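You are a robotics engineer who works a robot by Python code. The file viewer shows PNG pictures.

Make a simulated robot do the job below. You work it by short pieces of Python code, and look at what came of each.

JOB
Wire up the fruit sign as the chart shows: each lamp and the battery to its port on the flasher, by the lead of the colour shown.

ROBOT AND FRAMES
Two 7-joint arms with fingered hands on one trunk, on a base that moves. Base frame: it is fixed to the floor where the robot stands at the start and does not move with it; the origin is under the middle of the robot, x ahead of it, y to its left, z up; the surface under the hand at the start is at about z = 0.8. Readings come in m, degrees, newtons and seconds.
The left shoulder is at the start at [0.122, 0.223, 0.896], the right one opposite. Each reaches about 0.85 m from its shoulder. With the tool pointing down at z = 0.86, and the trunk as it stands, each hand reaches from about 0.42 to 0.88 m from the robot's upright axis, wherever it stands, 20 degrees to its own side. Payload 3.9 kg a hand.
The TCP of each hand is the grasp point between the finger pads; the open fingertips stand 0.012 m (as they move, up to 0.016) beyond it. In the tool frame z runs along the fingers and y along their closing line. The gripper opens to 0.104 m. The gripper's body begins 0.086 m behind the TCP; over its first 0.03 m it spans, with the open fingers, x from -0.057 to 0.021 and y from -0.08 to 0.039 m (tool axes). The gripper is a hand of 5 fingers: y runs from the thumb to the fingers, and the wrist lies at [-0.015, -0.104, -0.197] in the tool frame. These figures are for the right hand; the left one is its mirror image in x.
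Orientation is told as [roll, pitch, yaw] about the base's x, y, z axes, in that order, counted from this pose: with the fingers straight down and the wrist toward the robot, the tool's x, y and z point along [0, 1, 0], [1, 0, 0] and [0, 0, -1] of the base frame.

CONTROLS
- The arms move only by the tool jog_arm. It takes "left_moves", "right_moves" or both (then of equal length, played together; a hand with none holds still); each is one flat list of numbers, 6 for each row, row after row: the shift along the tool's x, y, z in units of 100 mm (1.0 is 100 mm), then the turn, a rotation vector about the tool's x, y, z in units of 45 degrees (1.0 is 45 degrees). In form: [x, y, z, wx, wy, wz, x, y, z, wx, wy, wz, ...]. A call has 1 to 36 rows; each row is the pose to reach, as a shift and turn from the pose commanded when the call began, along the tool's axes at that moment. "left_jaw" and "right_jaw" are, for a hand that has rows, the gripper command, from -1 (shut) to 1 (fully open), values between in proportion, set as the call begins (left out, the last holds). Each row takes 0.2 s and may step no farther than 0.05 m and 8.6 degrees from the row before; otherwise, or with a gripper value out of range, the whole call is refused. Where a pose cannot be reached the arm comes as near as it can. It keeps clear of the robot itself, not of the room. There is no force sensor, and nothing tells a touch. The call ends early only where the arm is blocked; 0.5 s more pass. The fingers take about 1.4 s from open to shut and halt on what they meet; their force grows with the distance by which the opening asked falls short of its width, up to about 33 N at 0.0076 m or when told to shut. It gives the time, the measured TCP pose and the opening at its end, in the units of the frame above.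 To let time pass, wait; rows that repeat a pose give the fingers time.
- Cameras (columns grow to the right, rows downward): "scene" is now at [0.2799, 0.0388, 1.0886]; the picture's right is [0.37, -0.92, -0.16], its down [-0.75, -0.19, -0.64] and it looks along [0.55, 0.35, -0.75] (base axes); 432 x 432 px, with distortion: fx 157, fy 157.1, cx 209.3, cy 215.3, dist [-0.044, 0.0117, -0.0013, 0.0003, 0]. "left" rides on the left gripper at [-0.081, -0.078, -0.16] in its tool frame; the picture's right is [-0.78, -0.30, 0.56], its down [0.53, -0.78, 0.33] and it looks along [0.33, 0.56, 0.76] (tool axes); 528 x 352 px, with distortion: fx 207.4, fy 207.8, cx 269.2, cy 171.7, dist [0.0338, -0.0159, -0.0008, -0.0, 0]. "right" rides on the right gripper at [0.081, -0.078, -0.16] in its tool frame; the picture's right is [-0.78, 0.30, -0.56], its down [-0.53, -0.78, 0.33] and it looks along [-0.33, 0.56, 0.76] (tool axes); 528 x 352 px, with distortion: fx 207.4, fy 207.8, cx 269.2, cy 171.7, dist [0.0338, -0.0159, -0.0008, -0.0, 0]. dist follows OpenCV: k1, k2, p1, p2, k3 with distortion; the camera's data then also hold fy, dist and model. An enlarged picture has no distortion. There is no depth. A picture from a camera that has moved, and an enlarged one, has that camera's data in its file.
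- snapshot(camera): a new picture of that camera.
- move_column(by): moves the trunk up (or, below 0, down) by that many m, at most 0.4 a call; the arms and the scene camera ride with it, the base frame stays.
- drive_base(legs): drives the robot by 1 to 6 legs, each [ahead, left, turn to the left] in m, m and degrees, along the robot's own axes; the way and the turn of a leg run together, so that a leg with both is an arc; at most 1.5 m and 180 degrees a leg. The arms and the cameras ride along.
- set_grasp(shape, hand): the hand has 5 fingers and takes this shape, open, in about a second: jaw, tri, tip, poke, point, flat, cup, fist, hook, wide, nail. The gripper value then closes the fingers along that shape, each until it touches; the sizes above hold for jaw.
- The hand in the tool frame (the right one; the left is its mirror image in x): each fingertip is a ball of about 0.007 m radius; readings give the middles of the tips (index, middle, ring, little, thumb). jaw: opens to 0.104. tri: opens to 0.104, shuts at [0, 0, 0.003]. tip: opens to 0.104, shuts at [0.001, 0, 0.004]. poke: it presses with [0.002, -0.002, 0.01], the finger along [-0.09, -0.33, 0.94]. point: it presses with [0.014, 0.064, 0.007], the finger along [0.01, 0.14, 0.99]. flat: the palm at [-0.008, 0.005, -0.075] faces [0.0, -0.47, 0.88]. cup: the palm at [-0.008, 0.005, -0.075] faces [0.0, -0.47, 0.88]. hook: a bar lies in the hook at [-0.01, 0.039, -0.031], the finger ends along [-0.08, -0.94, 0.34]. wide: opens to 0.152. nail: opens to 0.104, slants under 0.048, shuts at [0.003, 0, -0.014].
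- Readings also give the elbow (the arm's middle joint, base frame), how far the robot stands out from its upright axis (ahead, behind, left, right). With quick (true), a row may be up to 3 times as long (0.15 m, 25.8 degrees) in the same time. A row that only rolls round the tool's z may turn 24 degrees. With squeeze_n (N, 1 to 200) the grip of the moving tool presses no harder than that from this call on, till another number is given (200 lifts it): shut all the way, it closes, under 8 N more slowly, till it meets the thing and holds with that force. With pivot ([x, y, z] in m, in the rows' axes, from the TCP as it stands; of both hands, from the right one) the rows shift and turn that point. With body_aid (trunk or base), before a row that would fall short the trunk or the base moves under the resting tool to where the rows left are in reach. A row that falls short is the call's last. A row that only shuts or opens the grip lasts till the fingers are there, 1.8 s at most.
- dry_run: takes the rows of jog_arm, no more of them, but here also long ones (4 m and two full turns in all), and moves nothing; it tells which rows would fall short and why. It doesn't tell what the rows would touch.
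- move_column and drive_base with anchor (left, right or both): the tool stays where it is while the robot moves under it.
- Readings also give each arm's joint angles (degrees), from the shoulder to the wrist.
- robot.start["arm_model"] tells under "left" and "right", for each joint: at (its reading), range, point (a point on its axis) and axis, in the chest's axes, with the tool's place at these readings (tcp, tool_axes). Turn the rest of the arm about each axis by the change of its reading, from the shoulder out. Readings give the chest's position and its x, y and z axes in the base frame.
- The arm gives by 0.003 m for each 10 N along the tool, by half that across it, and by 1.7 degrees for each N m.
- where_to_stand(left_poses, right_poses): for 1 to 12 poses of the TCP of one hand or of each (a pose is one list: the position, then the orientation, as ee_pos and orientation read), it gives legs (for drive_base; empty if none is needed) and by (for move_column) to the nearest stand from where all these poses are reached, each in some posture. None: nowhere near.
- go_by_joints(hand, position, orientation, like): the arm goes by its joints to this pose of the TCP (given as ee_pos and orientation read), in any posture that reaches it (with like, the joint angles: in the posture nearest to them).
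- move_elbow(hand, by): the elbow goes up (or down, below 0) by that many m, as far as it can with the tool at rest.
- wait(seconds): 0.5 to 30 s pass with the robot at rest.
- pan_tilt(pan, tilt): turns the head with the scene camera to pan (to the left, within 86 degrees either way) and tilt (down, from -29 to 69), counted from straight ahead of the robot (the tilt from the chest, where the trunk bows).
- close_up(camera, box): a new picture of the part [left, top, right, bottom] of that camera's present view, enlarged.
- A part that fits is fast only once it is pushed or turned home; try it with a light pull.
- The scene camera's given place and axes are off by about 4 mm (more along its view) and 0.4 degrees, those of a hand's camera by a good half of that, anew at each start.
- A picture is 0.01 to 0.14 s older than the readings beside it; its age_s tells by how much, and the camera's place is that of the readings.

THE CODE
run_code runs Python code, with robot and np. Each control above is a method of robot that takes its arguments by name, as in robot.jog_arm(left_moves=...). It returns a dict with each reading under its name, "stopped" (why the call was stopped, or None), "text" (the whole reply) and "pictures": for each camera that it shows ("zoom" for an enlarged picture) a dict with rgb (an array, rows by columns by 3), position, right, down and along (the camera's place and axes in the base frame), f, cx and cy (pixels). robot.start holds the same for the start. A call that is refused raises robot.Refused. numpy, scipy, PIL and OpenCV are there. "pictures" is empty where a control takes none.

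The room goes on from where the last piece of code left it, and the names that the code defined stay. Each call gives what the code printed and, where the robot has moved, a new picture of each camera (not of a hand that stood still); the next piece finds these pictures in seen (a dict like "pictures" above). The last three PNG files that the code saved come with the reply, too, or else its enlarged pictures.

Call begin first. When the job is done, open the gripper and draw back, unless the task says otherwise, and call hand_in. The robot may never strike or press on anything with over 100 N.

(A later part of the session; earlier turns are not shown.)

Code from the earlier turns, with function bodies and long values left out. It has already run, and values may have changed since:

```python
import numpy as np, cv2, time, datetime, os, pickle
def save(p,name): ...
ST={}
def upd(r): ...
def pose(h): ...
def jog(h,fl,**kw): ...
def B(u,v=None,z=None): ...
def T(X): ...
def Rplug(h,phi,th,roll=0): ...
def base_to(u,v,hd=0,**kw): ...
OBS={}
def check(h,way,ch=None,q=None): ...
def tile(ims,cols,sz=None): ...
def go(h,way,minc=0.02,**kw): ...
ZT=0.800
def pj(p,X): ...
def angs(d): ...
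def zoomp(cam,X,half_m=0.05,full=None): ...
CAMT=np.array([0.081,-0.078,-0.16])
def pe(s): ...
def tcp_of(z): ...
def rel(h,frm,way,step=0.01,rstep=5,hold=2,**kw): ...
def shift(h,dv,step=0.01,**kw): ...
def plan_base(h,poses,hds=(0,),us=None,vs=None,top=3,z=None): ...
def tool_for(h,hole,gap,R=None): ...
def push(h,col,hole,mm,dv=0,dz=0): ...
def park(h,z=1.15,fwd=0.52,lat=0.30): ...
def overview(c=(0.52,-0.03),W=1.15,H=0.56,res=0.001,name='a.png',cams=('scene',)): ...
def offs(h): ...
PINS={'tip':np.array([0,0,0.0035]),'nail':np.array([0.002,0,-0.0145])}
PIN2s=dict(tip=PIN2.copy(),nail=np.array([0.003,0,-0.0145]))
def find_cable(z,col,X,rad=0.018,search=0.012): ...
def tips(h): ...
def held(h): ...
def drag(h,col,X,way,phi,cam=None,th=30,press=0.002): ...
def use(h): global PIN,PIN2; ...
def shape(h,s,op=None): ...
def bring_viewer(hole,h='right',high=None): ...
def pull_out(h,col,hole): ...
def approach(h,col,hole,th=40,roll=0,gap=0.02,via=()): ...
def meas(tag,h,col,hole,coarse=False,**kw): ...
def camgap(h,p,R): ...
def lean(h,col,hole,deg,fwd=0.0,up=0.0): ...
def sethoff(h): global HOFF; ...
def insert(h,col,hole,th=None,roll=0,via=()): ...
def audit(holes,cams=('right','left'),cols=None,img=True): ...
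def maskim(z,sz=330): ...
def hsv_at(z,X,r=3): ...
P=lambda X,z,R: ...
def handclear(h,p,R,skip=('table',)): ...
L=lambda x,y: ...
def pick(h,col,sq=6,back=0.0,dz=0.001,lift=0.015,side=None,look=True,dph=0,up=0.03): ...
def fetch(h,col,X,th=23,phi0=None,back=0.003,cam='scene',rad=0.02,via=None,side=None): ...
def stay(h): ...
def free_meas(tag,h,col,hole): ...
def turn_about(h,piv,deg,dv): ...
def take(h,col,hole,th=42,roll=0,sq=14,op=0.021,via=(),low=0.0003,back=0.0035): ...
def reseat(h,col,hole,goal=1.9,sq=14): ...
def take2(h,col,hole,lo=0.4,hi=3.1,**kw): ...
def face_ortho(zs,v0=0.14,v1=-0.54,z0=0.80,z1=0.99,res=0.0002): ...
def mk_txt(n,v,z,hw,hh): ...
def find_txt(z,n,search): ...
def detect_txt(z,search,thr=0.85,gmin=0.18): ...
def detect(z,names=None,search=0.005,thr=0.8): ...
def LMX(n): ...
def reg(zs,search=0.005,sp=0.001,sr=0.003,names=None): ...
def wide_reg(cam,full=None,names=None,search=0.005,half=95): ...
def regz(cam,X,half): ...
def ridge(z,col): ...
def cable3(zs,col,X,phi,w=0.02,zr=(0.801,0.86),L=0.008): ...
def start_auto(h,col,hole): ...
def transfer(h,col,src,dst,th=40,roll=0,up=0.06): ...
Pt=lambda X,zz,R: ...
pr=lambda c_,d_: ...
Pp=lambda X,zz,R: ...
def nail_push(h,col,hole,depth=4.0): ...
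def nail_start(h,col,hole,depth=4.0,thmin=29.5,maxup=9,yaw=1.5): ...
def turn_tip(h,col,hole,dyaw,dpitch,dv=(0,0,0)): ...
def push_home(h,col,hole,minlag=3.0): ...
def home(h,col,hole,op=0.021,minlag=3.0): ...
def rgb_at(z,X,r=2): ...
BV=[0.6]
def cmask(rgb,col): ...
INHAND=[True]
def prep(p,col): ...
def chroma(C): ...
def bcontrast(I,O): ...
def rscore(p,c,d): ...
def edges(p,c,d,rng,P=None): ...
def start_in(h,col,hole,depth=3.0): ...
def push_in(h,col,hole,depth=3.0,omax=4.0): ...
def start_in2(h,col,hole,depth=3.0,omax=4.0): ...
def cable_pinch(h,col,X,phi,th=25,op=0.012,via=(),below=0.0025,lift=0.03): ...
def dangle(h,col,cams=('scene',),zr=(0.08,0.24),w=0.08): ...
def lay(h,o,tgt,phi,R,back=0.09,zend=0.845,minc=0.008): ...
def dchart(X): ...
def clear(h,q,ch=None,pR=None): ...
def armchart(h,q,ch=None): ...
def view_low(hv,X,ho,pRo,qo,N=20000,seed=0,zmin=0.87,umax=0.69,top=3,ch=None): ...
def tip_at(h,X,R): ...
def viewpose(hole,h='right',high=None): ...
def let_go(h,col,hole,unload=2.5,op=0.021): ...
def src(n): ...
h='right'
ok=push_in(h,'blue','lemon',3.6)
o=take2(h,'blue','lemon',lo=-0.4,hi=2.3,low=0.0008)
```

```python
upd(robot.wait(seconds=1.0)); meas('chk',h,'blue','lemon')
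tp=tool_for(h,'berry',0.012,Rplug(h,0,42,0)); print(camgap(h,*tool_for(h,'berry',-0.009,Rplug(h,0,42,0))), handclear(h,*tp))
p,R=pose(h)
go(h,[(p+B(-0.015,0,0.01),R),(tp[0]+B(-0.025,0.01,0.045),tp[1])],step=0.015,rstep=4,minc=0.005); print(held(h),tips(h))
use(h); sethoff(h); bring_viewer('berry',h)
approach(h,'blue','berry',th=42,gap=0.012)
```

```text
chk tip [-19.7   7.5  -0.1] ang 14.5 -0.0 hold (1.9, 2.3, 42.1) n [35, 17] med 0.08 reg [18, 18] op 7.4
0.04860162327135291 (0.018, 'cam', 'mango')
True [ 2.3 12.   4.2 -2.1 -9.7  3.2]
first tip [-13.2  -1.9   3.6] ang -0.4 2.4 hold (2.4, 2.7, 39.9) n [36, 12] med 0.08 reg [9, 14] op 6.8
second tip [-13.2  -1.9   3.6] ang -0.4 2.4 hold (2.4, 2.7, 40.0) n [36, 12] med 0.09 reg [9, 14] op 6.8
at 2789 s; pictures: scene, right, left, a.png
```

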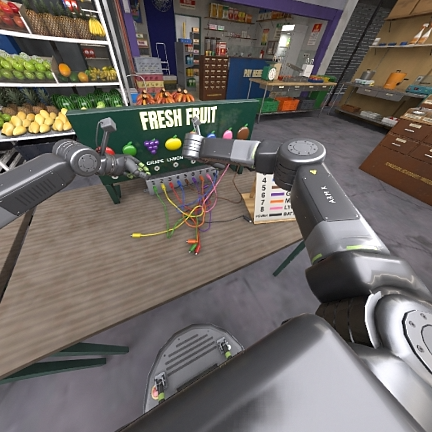

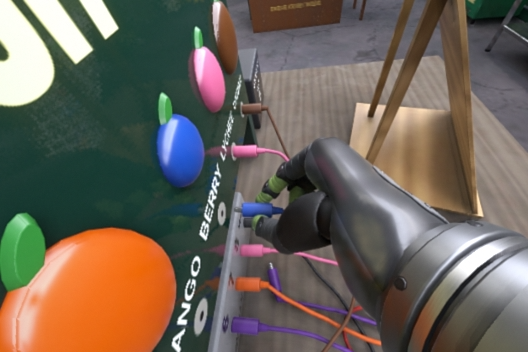

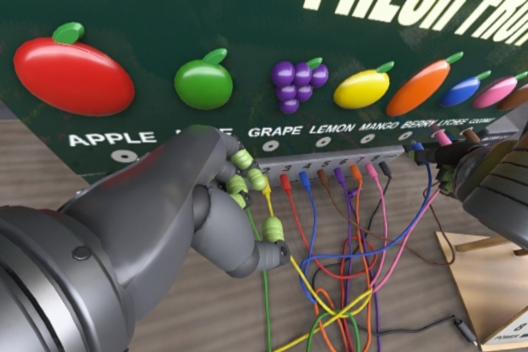

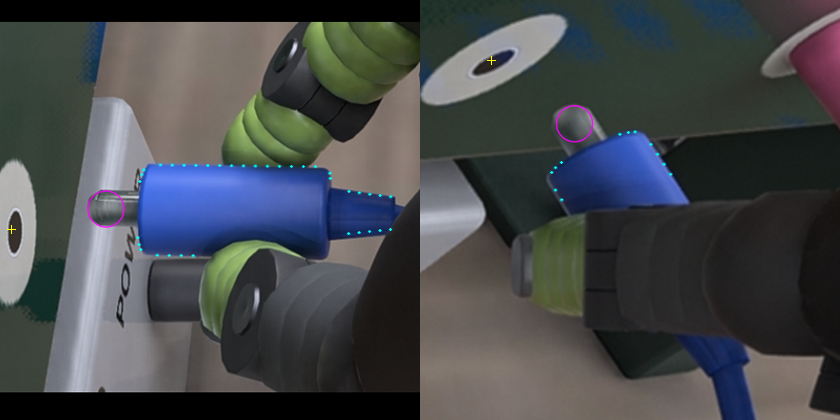

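```python
print(OBS['mango'].round(3)); p,R=pose(h); print(T(p+R@CAMT))
ok=start_in(h,'blue','berry',depth=3.0); print(ok,handclear(h,*pose(h)))
```

```text
[[-0.    -0.    -1.     0.985]
 [-0.    -0.    -1.     0.985]
 [ 0.    -1.     0.    -0.265]
 [ 0.    -1.     0.    -0.265]
 [ 1.    -0.    -0.    -0.76 ]
 [ 1.    -0.    -0.    -0.76 ]
 [-1.    -0.    -0.     0.708]
 [-1.    -0.    -0.     0.708]
 [ 0.     1.    -0.     0.21 ]
 [ 0.     1.    -0.     0.21 ]
 [-0.    -0.     1.    -1.095]
 [-0.    -0.     1.    -1.095]]
[ 0.6623 -0.2334  1.1106]
servo tip [-5.8  1.3  0.3] ang 1.7 3.7 hold (2.0, 2.3, 38.5) n [36, 12] med 0.05 reg [7, 16] op 7.0
servo tip [-1.3  0.8 -0.5] ang 1.7 3.5 hold (1.9, 2.3, 38.7) n [35, 12] med 0.06 reg [9, 16] op 7.0
servo tip [-1.3 -0.8 -0.3] ang 1.8 3.8 hold (2.2, 2.3, 38.5) n [35, 12] med 0.06 reg [8, 16] op 7.0
servo tip [-1.3 -0.8 -0.5] ang 1.8 3.7 hold (2.1, 2.3, 38.5) n [35, 12] med 0.05 reg [8, 16] op 7.0
servo tip [-1.8  0.2  0.7] ang 1.8 3.8 hold (2.1, 2.3, 38.4) n [36, 12] med 0.06 reg [8, 16] op 7.0
servo tip [-1.2 -0.1 -0.2] ang 1.8 3.7 hold (2.3, 2.2, 38.5) n [35, 12] med 0.06 reg [8, 16] op 7.0
push 1.0 tip [-1.1 -0.1 -0.3] ang 1.8 3.8 hold (2.2, 2.3, 38.5) n [35, 12] med 0.05 reg [8, 16] op 7.0
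push 1.0 tip [-0.1  0.7  0.7] ang 2.4 6.9 hold (1.9, 2.4, 35.2) n [38, 13] med 0.08 reg [8, 16] op 6.5
push 1.5 tip [0.8 0.9 0.9] ang 2.6 3.9 hold (2.1, 2.0, 38.3) n [35, 13] med 0.07 reg [6, 16] op 6.5
push 1.5 tip [1.9 0.9 0.8] ang 1.6 2.3 hold (2.1, 1.8, 39.9) n [35, 13] med 0.07 reg [7, 16] op 6.5
push 1.5 tip [2.  1.  0.9] ang 1.8 2.0 hold (2.1, 1.7, 40.2) n [36, 12] med 0.08 reg [6, 16] op 6.5
push 1.5 tip [3.1 0.9 0.9] ang 3.0 1.7 hold (2.1, 1.1, 40.5) n [35, 11] med 0.07 reg [7, 16] op 6.0
True (0.003, 'cam', 'mango')
at 2799 s; pictures: scene, right, a.png
```

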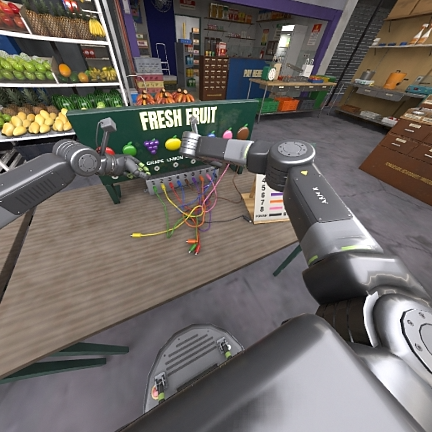

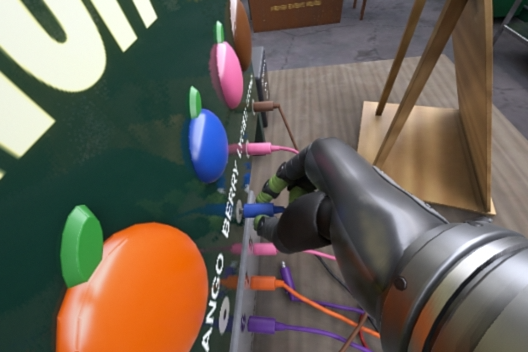

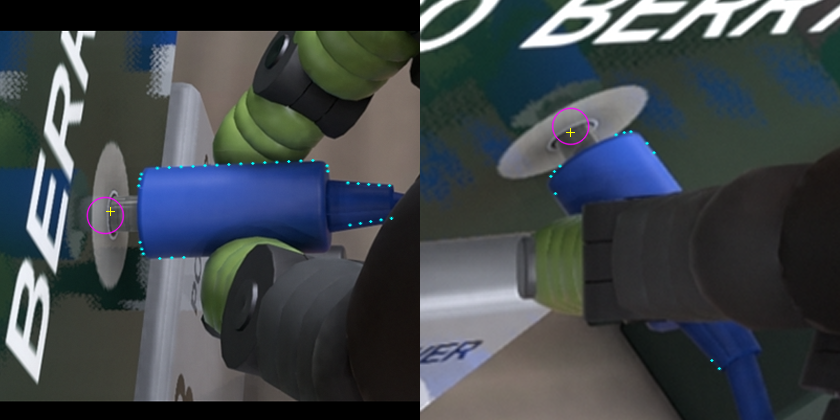

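```python
e=push(h,'blue','berry',1.5,0.0,-0.3)
if e[0]<3.7: e=push(h,'blue','berry',1.2,0.0,0)
print(let_go(h,'blue','berry',unload=1.5,op=0.022))
```

```text
push 1.5 tip [3.8 0.9 0.8] ang 2.7 3.1 hold (2.1, 0.9, 38.9) n [34, 13] med 0.06 reg [6, 16] op 6.1
seat berry blue tip [4.  0.5 0.5] ang 1.3 3.1 {'n': [48, 38], 'med': 0.064, 'sc': [0.76, 0.61]}
[4.0181 0.4631 0.4723]
at 2805 s; pictures: scene, right, a.png
```

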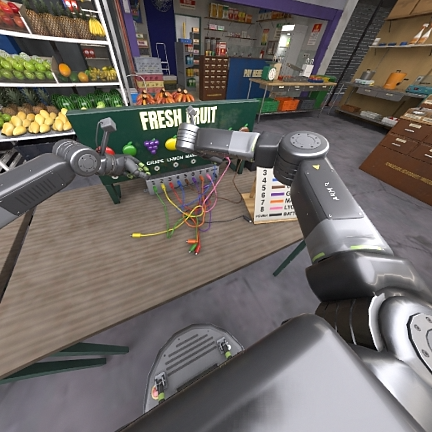

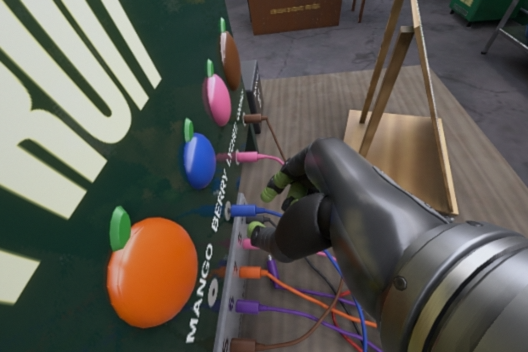

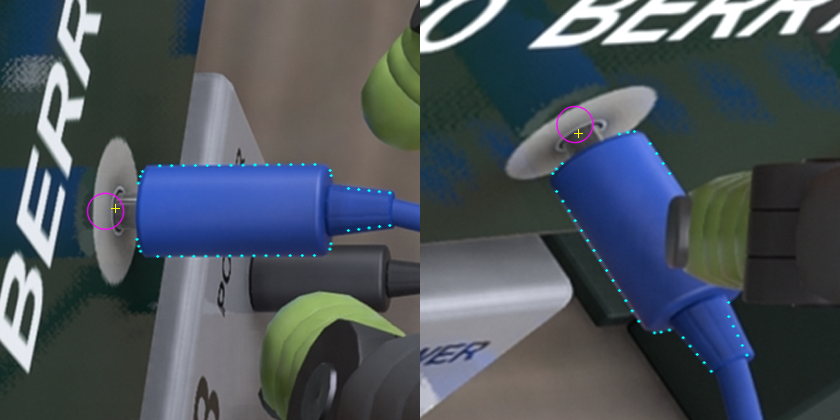

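```python
o=take2(h,'blue','berry',lo=-0.3,hi=2.4,low=0.0005); print(o,tips(h))
print(home(h,'blue','berry'))
```

```text
seat berry blue tip [ 4.  -0.1  0.2] ang 0.3 2.6 {'n': [45, 45], 'med': 0.152, 'sc': [0.71, 0.71]}
regrasp err [ 0.5095 -0.4622 -0.4971] 8
held tip [3.8 0.6 0.6] ang 2.7 3.6 hold (0.8, 2.7, 38.5) n [30, 13] med 0.10 reg [11, 16] op 10.7
(0.8, 2.7, 38.5) [  0.6   9.3   3.4   0.4 -13.3   2.8]
push 0.5 tip [3.8 0.6 0.7] ang 2.8 3.7 hold (0.8, 2.4, 38.4) n [29, 13] med 0.10 reg [11, 16] op 10.7
push 2.0 tip [3.9 0.6 0.7] ang 2.9 3.2 hold (0.6, 1.8, 38.9) n [29, 13] med 0.11 reg [11, 16] op 10.7
push 2.0 tip [4.  0.5 0.7] ang 3.6 1.7 hold (0.1, 1.0, 40.4) n [28, 13] med 0.10 reg [10, 16] op 10.8
push 2.0 tip [4.2 0.6 0.7] ang 3.9 2.7 hold (0.2, 0.5, 39.2) n [28, 13] med 0.09 reg [11, 16] op 11.2
push 2.0 tip [ 7.5 -0.2 -0.8] ang -0.7 -4.8 hold (0.9, 0.5, 46.7) n [24, 7] med 0.08 reg [10, 16] op 11.2
push 2.0 tip [8.8 0.5 0.3] ang 2.4 0.3 hold (1.5, 1.3, 41.5) n [24, 8] med 0.12 reg [10, 16] op 11.8
push 1.5 tip [8.8 0.4 0.4] ang 0.8 0.8 hold (0.7, -0.1, 41.1) n [24, 6] med 0.13 reg [8, 15] op 10.6
lag 7.0
seat berry blue tip [ 8.8 -0.1  0.1] ang -0.2 0.9 {'n': [45, 33], 'med': 0.102, 'sc': [0.67, 0.54]}
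SEATED berry blue
True
at 2823 s; pictures: scene, right, a.png
```

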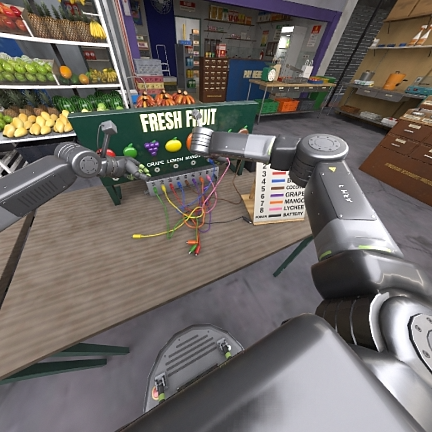

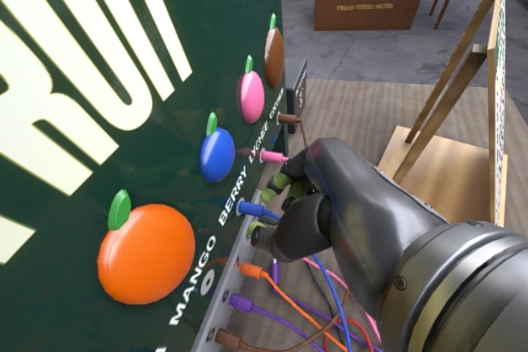

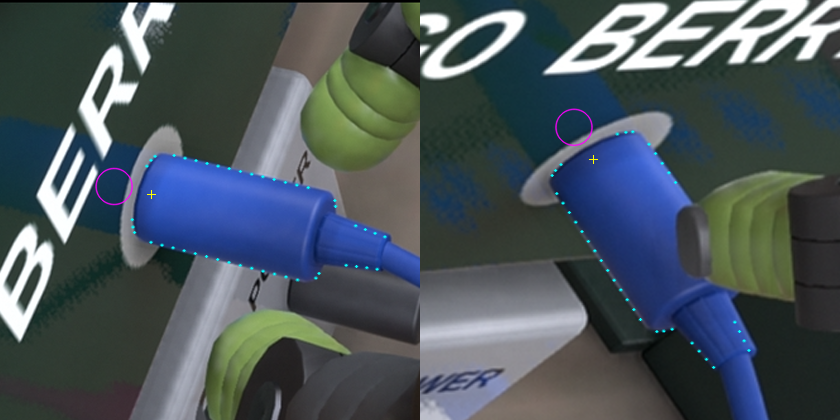

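```python
p,R=pose('right')
go('right',[(p+B(-0.005,0.02,0.05),R),(p+B(-0.06,0.03,0.12),R)],step=0.015,minc=0.005)
park('left',z=1.18)
go('right',[(B(0.50,-0.32,1.05),Rplug('right',10,30))],step=0.02,minc=0.005); upd(robot.wait(seconds=0.5))
z2=zoomp('right',B(0.49,-0.16,0.81),0.07); z3=zoomp('right',B(0.62,-0.25,0.81),0.07); z1=zoomp('scene',B(0.49,-0.16,0.81),0.07)
save(cv2.resize(z2['rgb'],None,fx=2,fy=2,interpolation=cv2.INTER_CUBIC),'a.png'); save(cv2.resize(z3['rgb'],None,fx=2,fy=2,interpolation=cv2.INTER_CUBIC),'b.png'); save(cv2.resize(z1['rgb'],None,fx=2,fy=2,interpolation=cv2.INTER_CUBIC),'c.png')
```

```text
at 2833 s; pictures: scene, right, left, a.png, b.png, c.png
```

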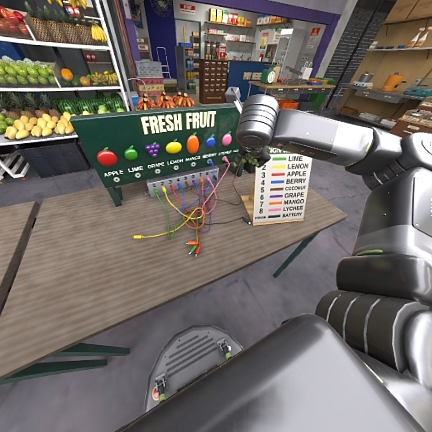

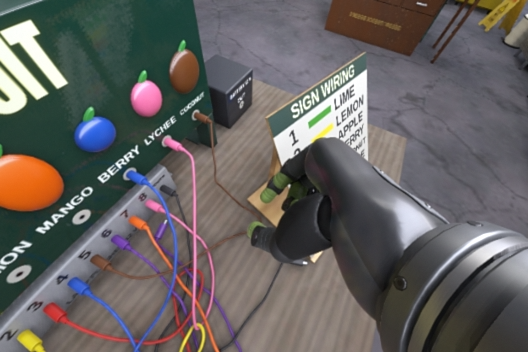

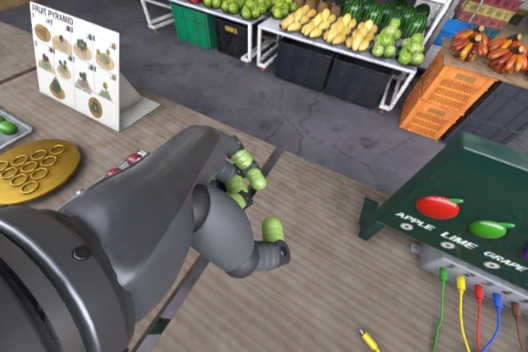

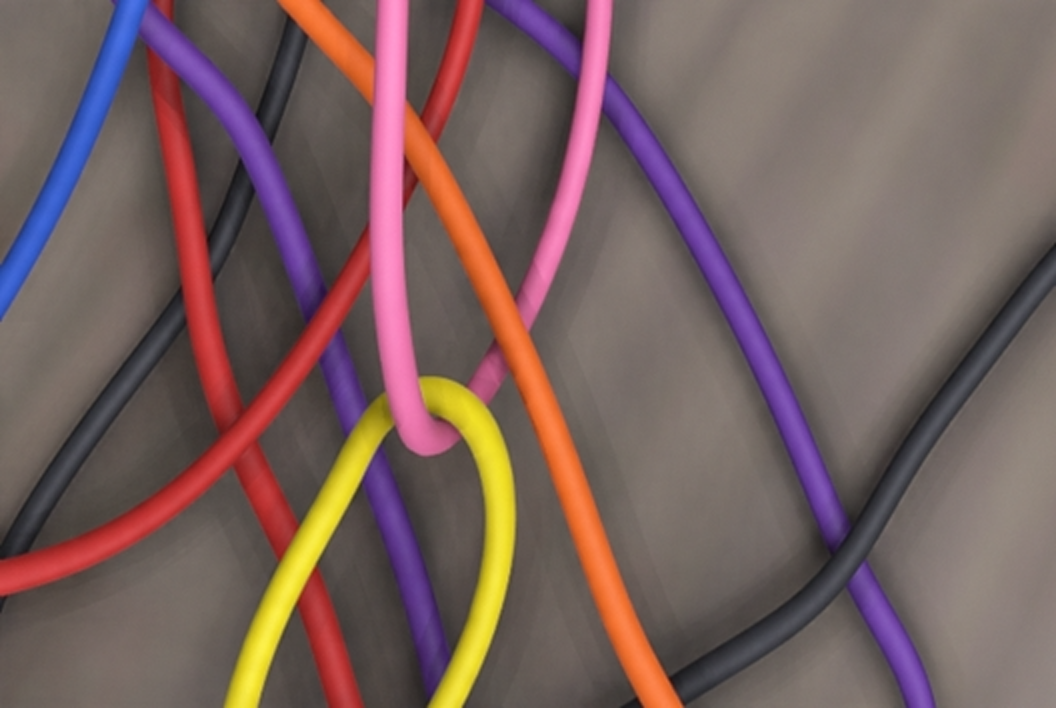

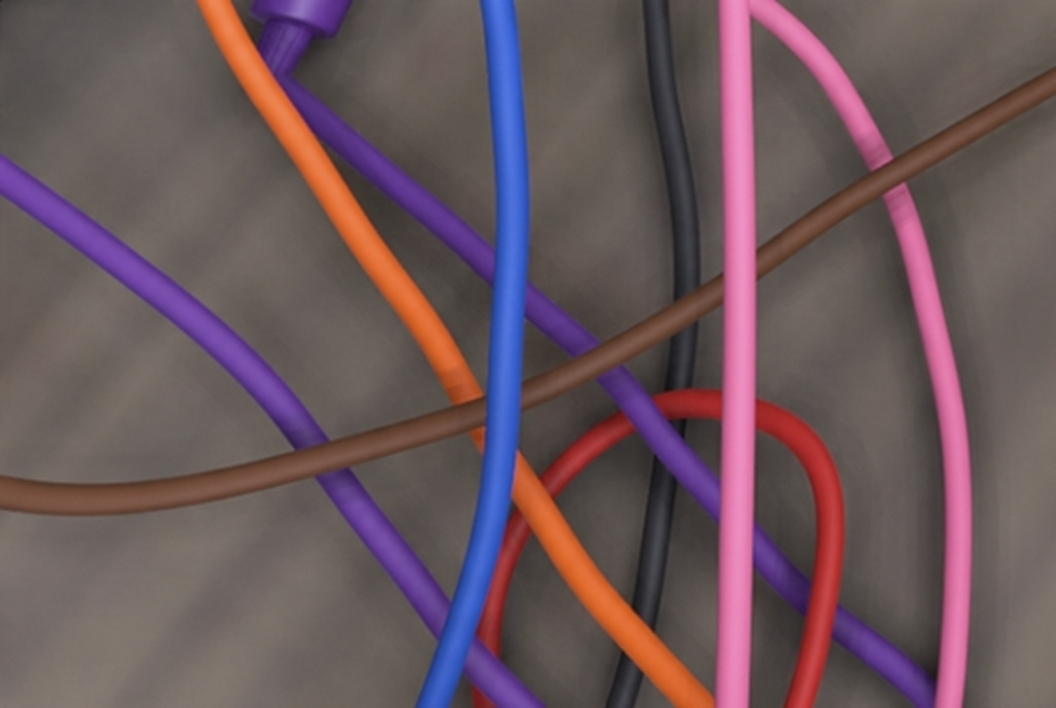

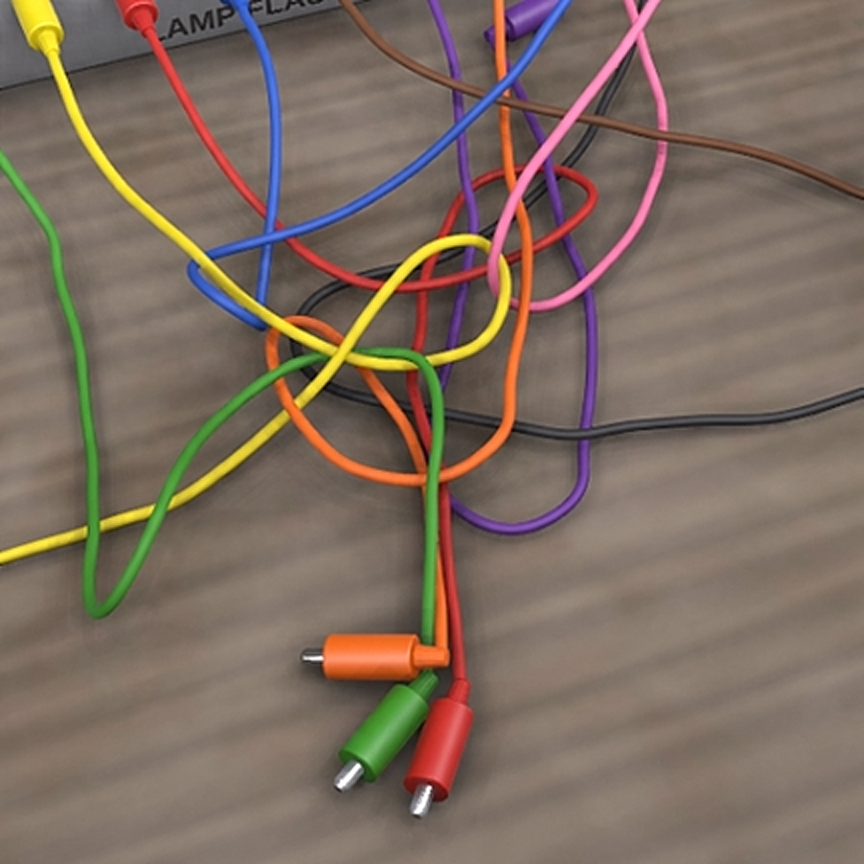

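```python
go('right',[(B(0.50,-0.22,1.0),Rplug('right',10,30))],step=0.02,minc=0.005); upd(robot.wait(seconds=0.5))
z2=zoomp('right',B(0.495,-0.16,0.805),0.045); z1=zoomp('left',B(0.495,-0.16,0.805),0.045)
save(cv2.resize(z2['rgb'],None,fx=2,fy=2,interpolation=cv2.INTER_CUBIC),'a.png')
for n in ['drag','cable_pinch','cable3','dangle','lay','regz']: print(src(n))
```

```text
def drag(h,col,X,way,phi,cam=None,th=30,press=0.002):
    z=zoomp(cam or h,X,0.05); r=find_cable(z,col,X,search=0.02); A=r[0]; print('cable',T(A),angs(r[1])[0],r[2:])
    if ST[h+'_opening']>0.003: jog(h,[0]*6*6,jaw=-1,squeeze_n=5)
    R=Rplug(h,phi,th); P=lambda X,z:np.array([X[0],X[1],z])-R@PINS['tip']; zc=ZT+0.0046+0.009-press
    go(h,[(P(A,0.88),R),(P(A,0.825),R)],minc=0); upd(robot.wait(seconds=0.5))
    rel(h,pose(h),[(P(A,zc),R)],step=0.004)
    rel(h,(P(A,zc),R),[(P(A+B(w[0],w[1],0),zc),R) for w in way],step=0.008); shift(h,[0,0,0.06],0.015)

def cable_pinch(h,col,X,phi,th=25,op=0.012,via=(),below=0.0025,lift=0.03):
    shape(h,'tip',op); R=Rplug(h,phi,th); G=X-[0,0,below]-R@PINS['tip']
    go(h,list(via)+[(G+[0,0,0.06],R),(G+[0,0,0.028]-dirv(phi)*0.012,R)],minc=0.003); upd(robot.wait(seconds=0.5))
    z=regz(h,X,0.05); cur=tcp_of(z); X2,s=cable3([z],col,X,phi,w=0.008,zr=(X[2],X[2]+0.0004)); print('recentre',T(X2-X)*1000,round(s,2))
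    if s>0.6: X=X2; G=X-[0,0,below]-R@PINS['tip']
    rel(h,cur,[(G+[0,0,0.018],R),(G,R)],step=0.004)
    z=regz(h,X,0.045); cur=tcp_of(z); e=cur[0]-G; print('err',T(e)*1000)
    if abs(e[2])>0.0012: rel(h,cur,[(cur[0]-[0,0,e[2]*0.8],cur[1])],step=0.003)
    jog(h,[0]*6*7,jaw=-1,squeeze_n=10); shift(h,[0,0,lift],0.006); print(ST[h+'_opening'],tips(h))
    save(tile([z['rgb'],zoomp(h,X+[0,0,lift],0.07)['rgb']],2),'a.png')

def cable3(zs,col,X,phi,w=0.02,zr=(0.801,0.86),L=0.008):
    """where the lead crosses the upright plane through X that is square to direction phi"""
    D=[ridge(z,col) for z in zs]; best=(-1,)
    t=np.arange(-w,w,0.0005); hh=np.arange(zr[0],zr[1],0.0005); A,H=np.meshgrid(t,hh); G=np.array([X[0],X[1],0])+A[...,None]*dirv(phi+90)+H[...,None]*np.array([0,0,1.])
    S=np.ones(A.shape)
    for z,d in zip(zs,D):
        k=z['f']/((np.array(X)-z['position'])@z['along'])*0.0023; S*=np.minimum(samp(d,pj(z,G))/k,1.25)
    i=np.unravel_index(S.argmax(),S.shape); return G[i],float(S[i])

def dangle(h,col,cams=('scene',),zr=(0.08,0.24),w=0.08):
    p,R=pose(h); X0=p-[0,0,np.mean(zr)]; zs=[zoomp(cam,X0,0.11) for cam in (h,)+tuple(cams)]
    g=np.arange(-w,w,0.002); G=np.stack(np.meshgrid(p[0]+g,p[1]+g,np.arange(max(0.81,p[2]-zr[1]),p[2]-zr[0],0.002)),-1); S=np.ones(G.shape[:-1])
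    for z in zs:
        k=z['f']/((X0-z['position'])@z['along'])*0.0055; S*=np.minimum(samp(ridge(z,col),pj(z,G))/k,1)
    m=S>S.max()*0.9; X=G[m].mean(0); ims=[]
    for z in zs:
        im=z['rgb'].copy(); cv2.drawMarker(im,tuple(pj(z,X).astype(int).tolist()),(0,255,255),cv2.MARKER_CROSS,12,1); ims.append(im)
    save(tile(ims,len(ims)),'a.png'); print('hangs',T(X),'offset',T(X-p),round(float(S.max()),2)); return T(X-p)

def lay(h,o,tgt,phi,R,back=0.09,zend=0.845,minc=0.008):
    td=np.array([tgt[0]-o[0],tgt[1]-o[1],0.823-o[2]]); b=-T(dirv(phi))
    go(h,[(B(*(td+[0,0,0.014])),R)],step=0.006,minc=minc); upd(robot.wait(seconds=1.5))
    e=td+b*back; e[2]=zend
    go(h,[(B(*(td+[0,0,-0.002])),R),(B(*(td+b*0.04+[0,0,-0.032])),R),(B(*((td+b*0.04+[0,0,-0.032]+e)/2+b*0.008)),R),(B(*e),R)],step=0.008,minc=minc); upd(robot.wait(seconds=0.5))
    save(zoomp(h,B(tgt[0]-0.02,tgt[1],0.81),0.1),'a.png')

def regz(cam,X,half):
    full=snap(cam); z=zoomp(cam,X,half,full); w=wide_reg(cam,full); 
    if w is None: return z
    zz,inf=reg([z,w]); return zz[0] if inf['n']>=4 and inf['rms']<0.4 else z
at 2836 s; pictures: scene, right, a.png
```

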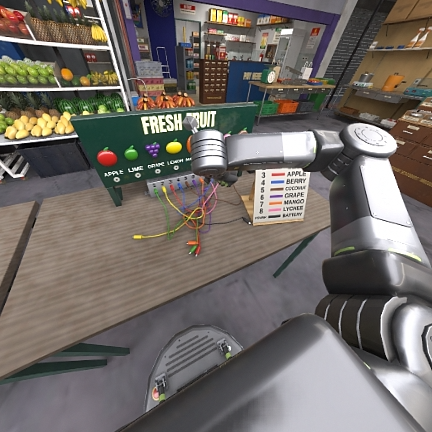

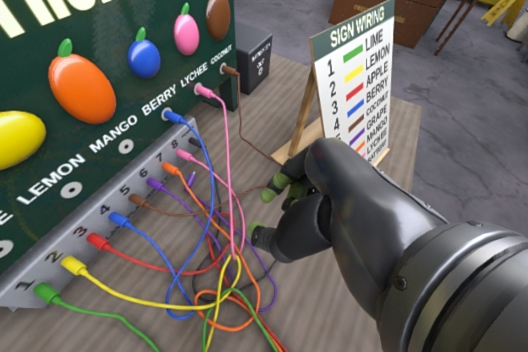

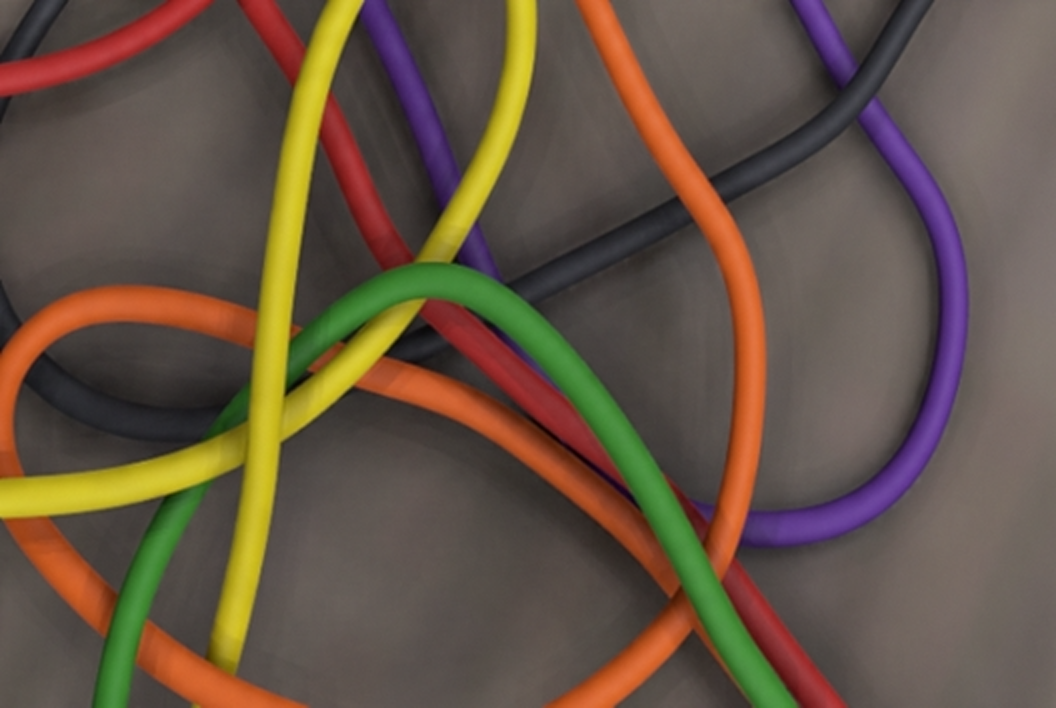

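```python
h='right'; R=Rplug(h,0,30)
for v in (-0.30,-0.32,-0.34):
    print(v,check(h,[(B(0.505,-0.235,0.9),R),(B(0.505,-0.235,0.815),R),(B(0.50,v,0.815),R)])[:3])
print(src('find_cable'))
z=regz('right',B(0.505,-0.232,0.803),0.05); r=find_cable(z,'purple',B(0.505,-0.232,0.803),search=0.02); print(T(r[0]),angs(r[1]),r[2:])
im=z['rgb'].copy(); cv2.drawMarker(im,tuple(pj(z,r[0]).astype(int).tolist()),(0,255,255),cv2.MARKER_CROSS,12,1); save(im,'a.png')
```

```text
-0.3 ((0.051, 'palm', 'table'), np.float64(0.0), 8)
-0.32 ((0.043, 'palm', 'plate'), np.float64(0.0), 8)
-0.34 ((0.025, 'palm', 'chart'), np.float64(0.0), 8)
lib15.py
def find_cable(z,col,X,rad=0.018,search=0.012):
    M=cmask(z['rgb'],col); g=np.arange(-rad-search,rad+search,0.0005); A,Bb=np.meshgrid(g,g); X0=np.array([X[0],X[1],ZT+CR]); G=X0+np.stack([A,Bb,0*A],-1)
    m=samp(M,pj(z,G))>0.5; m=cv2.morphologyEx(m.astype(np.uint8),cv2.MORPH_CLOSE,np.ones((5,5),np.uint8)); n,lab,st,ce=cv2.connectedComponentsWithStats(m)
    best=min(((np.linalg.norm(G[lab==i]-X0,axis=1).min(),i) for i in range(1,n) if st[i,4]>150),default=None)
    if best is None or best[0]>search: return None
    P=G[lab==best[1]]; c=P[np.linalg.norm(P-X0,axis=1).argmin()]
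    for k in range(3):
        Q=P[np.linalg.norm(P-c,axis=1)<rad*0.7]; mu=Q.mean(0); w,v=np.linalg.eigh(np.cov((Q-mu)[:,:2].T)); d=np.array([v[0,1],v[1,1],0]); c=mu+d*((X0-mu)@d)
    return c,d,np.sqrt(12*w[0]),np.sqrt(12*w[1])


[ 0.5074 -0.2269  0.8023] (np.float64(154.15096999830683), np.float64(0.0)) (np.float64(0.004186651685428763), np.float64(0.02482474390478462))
at 2836 s; pictures: a.png
```

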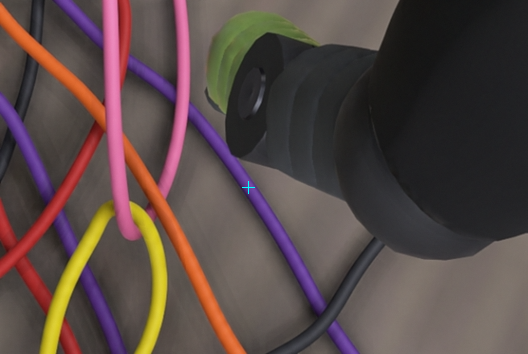

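```python
b=plan_base(h,[(B(0.505,-0.235,0.815),R),(B(0.50,-0.32,0.815),R)],us=[-0.2,-0.14,-0.08],vs=[0.03,0.1]); base_to(*b)
go(h,[(B(0.48,-0.26,0.93),Rplug(h,0,30))],minc=0.005); upd(robot.wait(seconds=0.5))
drag(h,'purple',B(0.507,-0.227,0.803),[(0.0,-0.045),(-0.005,-0.09)],0,th=30)
go(h,[(B(0.46,-0.27,0.98),Rplug(h,0,30))],minc=0.005)
ps=overview(c=(0.53,-0.2),W=0.56,H=0.42,res=0.0006,cams=('right','scene'))
```

```text
base (np.float64(2.44), (-0.016, 0.028, -0.1), 19, (0.109, 'fore', 'chart'), array([ 102.,   38., -121.,  111., -129.,   96.,    0.]))
  base (np.float64(2.37), (-0.08, 0.03, 0.0), 25, (0.109, 'fore', 'chart'), array([ 100.,   34., -118.,   97., -129.,   90.,   -9.]))
  base (np.float64(2.35), (-0.08, 0.1, 0.0), 24, (0.109, 'fore', 'chart'), array([  99.,   45., -116.,   98., -134.,   86.,  -16.]))
cable [ 0.5071 -0.2267  0.8023] 154.42217822461484 (np.float64(0.004128661258194836), np.float64(0.025256189450904742))
at 2849 s; pictures: scene, right, a.png
```

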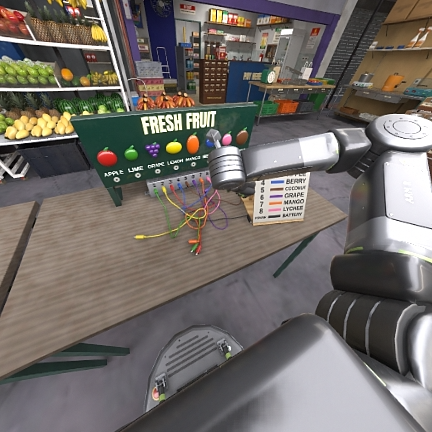

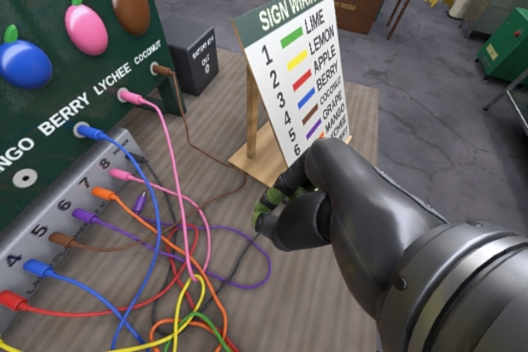

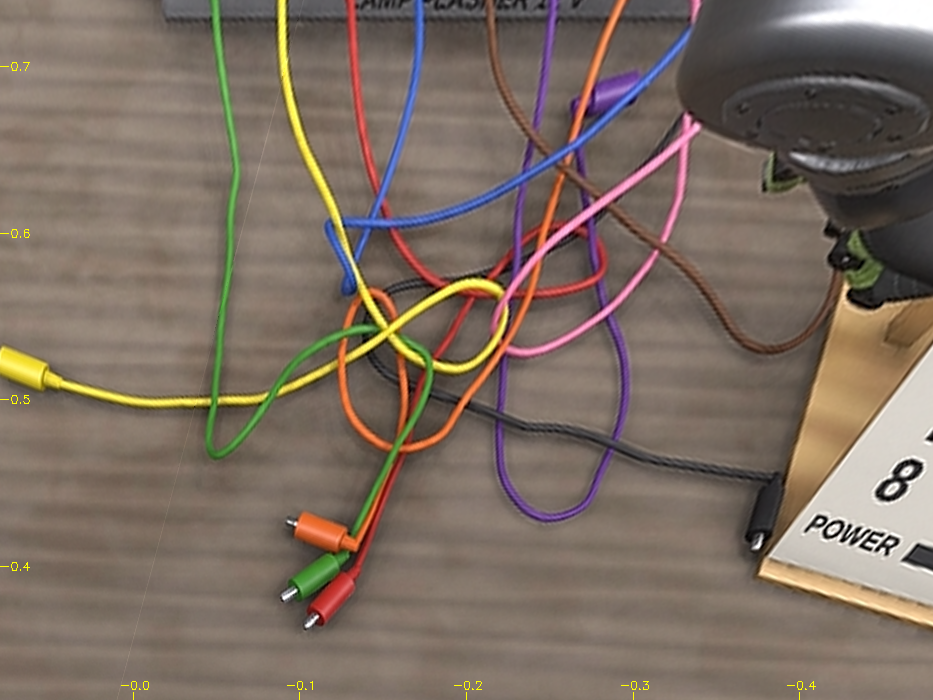

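```python
INHAND[0]=False; BV[0]=0.6
z=regz('right',B(0.465,-0.325,0.803),0.06); r=find_cable(z,'black',B(0.465,-0.325,0.803),search=0.02); print(r and (T(r[0]),angs(r[1]),r[2:]))
z1=regz('scene',B(0.465,-0.325,0.803),0.08); r1=find_cable(z1,'black',B(0.465,-0.325,0.803),search=0.02); print(r1 and (T(r1[0]),angs(r1[1]),r1[2:]))
save(tile([z['rgb'],z1['rgb']],2),'a.png')
for ph in (0,-30,-60):
    R=Rplug(h,ph,25); print(ph,check(h,[(B(0.465,-0.32,0.9),R),(B(0.465,-0.32,0.815),R),(B(0.40,-0.30,0.815),R),(B(0.35,-0.23,0.815),R)])[:3])
print(OBS['table'].round(3)[::2])
```

```text
(array([ 0.4618, -0.3254,  0.8023]), (np.float64(97.35266805596898), np.float64(0.0)), (np.float64(0.020042807377408756), np.float64(0.022392896781652148)))
(array([ 0.464 , -0.3248,  0.8023]), (np.float64(80.59918320387777), np.float64(0.0)), (np.float64(0.003614513552437098), np.float64(0.025333052308779674)))
0 ((0.048, 'palm', 'plate'), np.float64(0.0), 3)
-30 ((0.056, 'palm', 'table'), np.float64(0.0), 6)
-60 ((0.056, 'palm', 'table'), np.float64(0.0), 3)
[[-0.    -0.    -1.     0.76 ]
 [ 0.    -1.     0.    -0.82 ]
 [ 1.    -0.    -0.    -0.92 ]
 [-1.    -0.    -0.     0.265]
 [ 0.     1.    -0.    -2.5  ]
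 [-0.    -0.     1.    -0.8  ]]
at 2849 s; pictures: a.png
```

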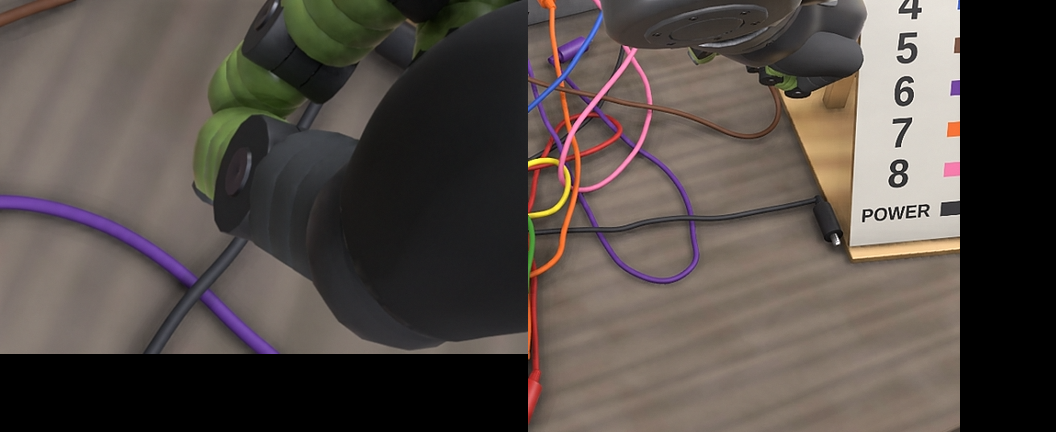

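```python
R=Rplug(h,70,-8)
P=lambda u,v,z,R: B(u,v,z)-R@PINS['tip']
poses=[(P(0.464,-0.325,0.88,R),R),(P(0.464,-0.325,0.811,R),R),(P(0.40,-0.30,0.811,R),R),(P(0.35,-0.24,0.811,R),R)]
b=plan_base(h,poses,us=[-0.32,-0.26,-0.2,-0.14],vs=[-0.1,0.0,0.1]); print(b,handclear(h,*poses[1]))
```

```text
base (np.float64(2.34), (-0.14, 0.0, 0.0), 27, (0.106, 'fore', 'chart'), array([ 106.,   49., -108.,   91., -122.,   70., -112.]))
  base (np.float64(2.33), (-0.14, 0.1, 0.0), 26, (0.106, 'fore', 'chart'), array([ 105.,   58., -107.,   85., -119.,   63., -126.]))
  base (np.float64(2.31), (-0.2, 0.0, 0.0), 31, (0.106, 'fore', 'chart'), array([ 104.,   40., -108.,   73., -117.,   65., -120.]))
(-0.14, 0.0, 0.0) (0.026, 'palm', 'chart')
at 2849 s; pictures: none, as the robot has not moved
```

```python
def drag2(h,A,way,R,press=0.002,via=(),up=0.06,z0=None):
    if ST[h+'_shape']!='tip': shape(h,'tip')
    if ST[h+'_opening']>0.003: jog(h,[0]*6*6,jaw=-1,squeeze_n=5)
    P=lambda X,z:np.array([X[0],X[1],z])-R@PINS['tip']; zc=z0 or ZT+0.0046+0.009-press
    go(h,list(via)+[(P(A,0.88),R),(P(A,0.83),R)],minc=0.003); upd(robot.wait(seconds=0.5))
    c=check(h,[(P(A,zc),R)]+[(P(B(w[0],w[1],0),zc),R) for w in way]); assert c[0][0]>0.003 and c[1]<0.004,c
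    rel(h,pose(h),[(P(A,zc),R)],step=0.004)
    rel(h,(P(A,zc),R),[(P(B(w[0],w[1],0),zc),R) for w in way],step=0.008); 
    im=zoomp('scene',pose(h)[0],0.12)['rgb']; shift(h,[0,0,up],0.015); return im
base_to(-0.14,0.0,0)
im=drag2(h,B(0.463,-0.325,0.803),[(0.41,-0.305),(0.37,-0.265),(0.35,-0.235)],R,via=[(B(0.44,-0.28,0.96),R)])
go(h,[(B(0.36,-0.3,1.1),Rplug(h,30,25))],minc=0.005)
save(im,'b.png'); ps=overview(c=(0.50,-0.2),W=0.56,H=0.46,res=0.0006)
```

```text
at 2866 s; pictures: scene, right, left, b.png, a.png
```

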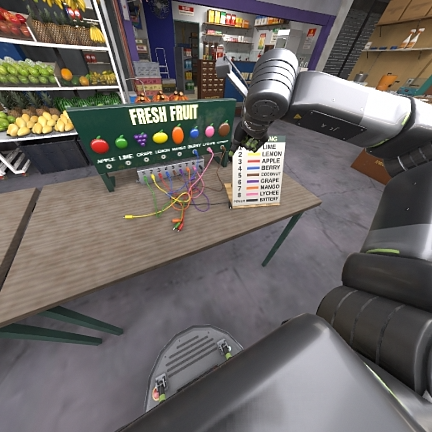

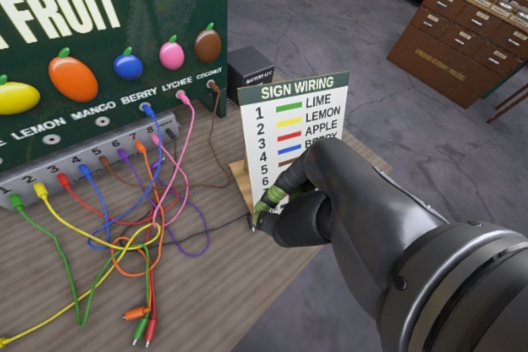

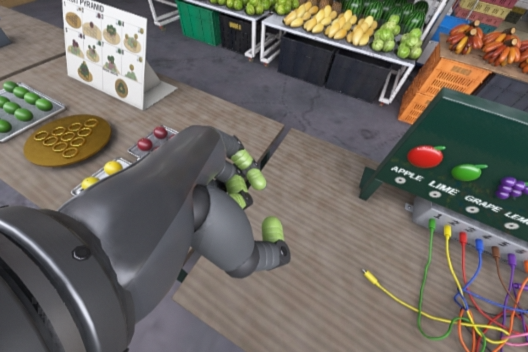

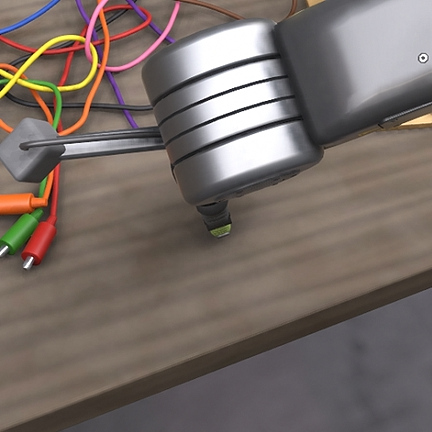

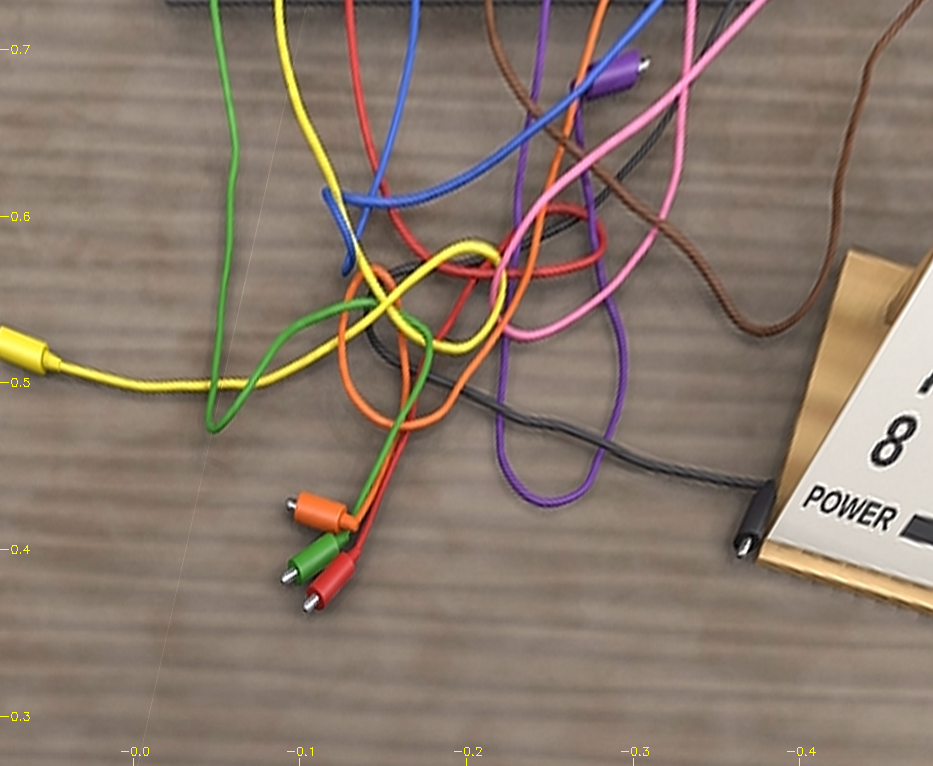

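```python
print(PINS,PIN2s,tips(h))
z1=regz('scene',B(0.445,-0.325,0.803),0.08); r1=find_cable(z1,'black',B(0.445,-0.33,0.803),search=0.02); print(r1 and (T(r1[0]),angs(r1[1]),r1[2:]))
def sweep(h,A,way,R,op=0.006,zt=0.8072,via=(),up=0.06):
    """fingertips straddle a lead at table height and plough it along"""
    shape(h,'tip'); jog(h,[0]*6*6,jaw=op/0.052-1,squeeze_n=5)
    t=np.array(ST[h+'_fingertips']); m=(t[0]+t[4])/2
    P=lambda X,z:np.array([X[0],X[1],z])-R@m
    go(h,list(via)+[(P(A,0.88),R),(P(A,0.83),R)],minc=0.003); upd(robot.wait(seconds=0.5))
    c=check(h,[(P(A,zt),R)]+[(P(B(w[0],w[1],0),zt),R) for w in way]); assert c[0][0]>0.003 and c[1]<0.004,c
    z=regz(h,A,0.05); cur=tcp_of(z); print('tcp corr',T(cur[0]-pose(h)[0])*1000)
    rel(h,cur,[(P(A,zt),R)],step=0.004); i1=zoomp(h,A,0.04)['rgb']
    rel(h,(P(A,zt),R),[(P(B(w[0],w[1],0),zt),R) for w in way],step=0.008)
    i2=zoomp(h,pose(h)[0],0.08)['rgb']; shift(h,[0,0,up],0.015); save(tile([i1,i2],2),'b.png')
sweep(h,r1[0],[(0.41,-0.315),(0.37,-0.28),(0.345,-0.245)],R,via=[(B(0.42,-0.28,0.96),R)])
go(h,[(B(0.36,-0.3,1.1),Rplug(h,30,25))],minc=0.005)
ps=overview(c=(0.50,-0.2),W=0.56,H=0.46,res=0.0006)
```

```text
{'tip': array([0.    , 0.    , 0.0035]), 'nail': array([ 0.002 ,  0.    , -0.0145])} {'tip': array([ 0.0012, -0.001 ,  0.0033]), 'nail': array([ 0.003 ,  0.    , -0.0145])} [ 1.7  3.5  4.5 -0.3 -5.1  2.9]
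(array([ 0.4489, -0.3308,  0.8023]), (np.float64(79.07397301210521), np.float64(0.0)), (np.float64(0.003961166938247922), np.float64(0.024824092850247288)))
tcp corr [-0.9038 -1.7433  0.3278]
at 2883 s; pictures: scene, right, b.png, a.png
```

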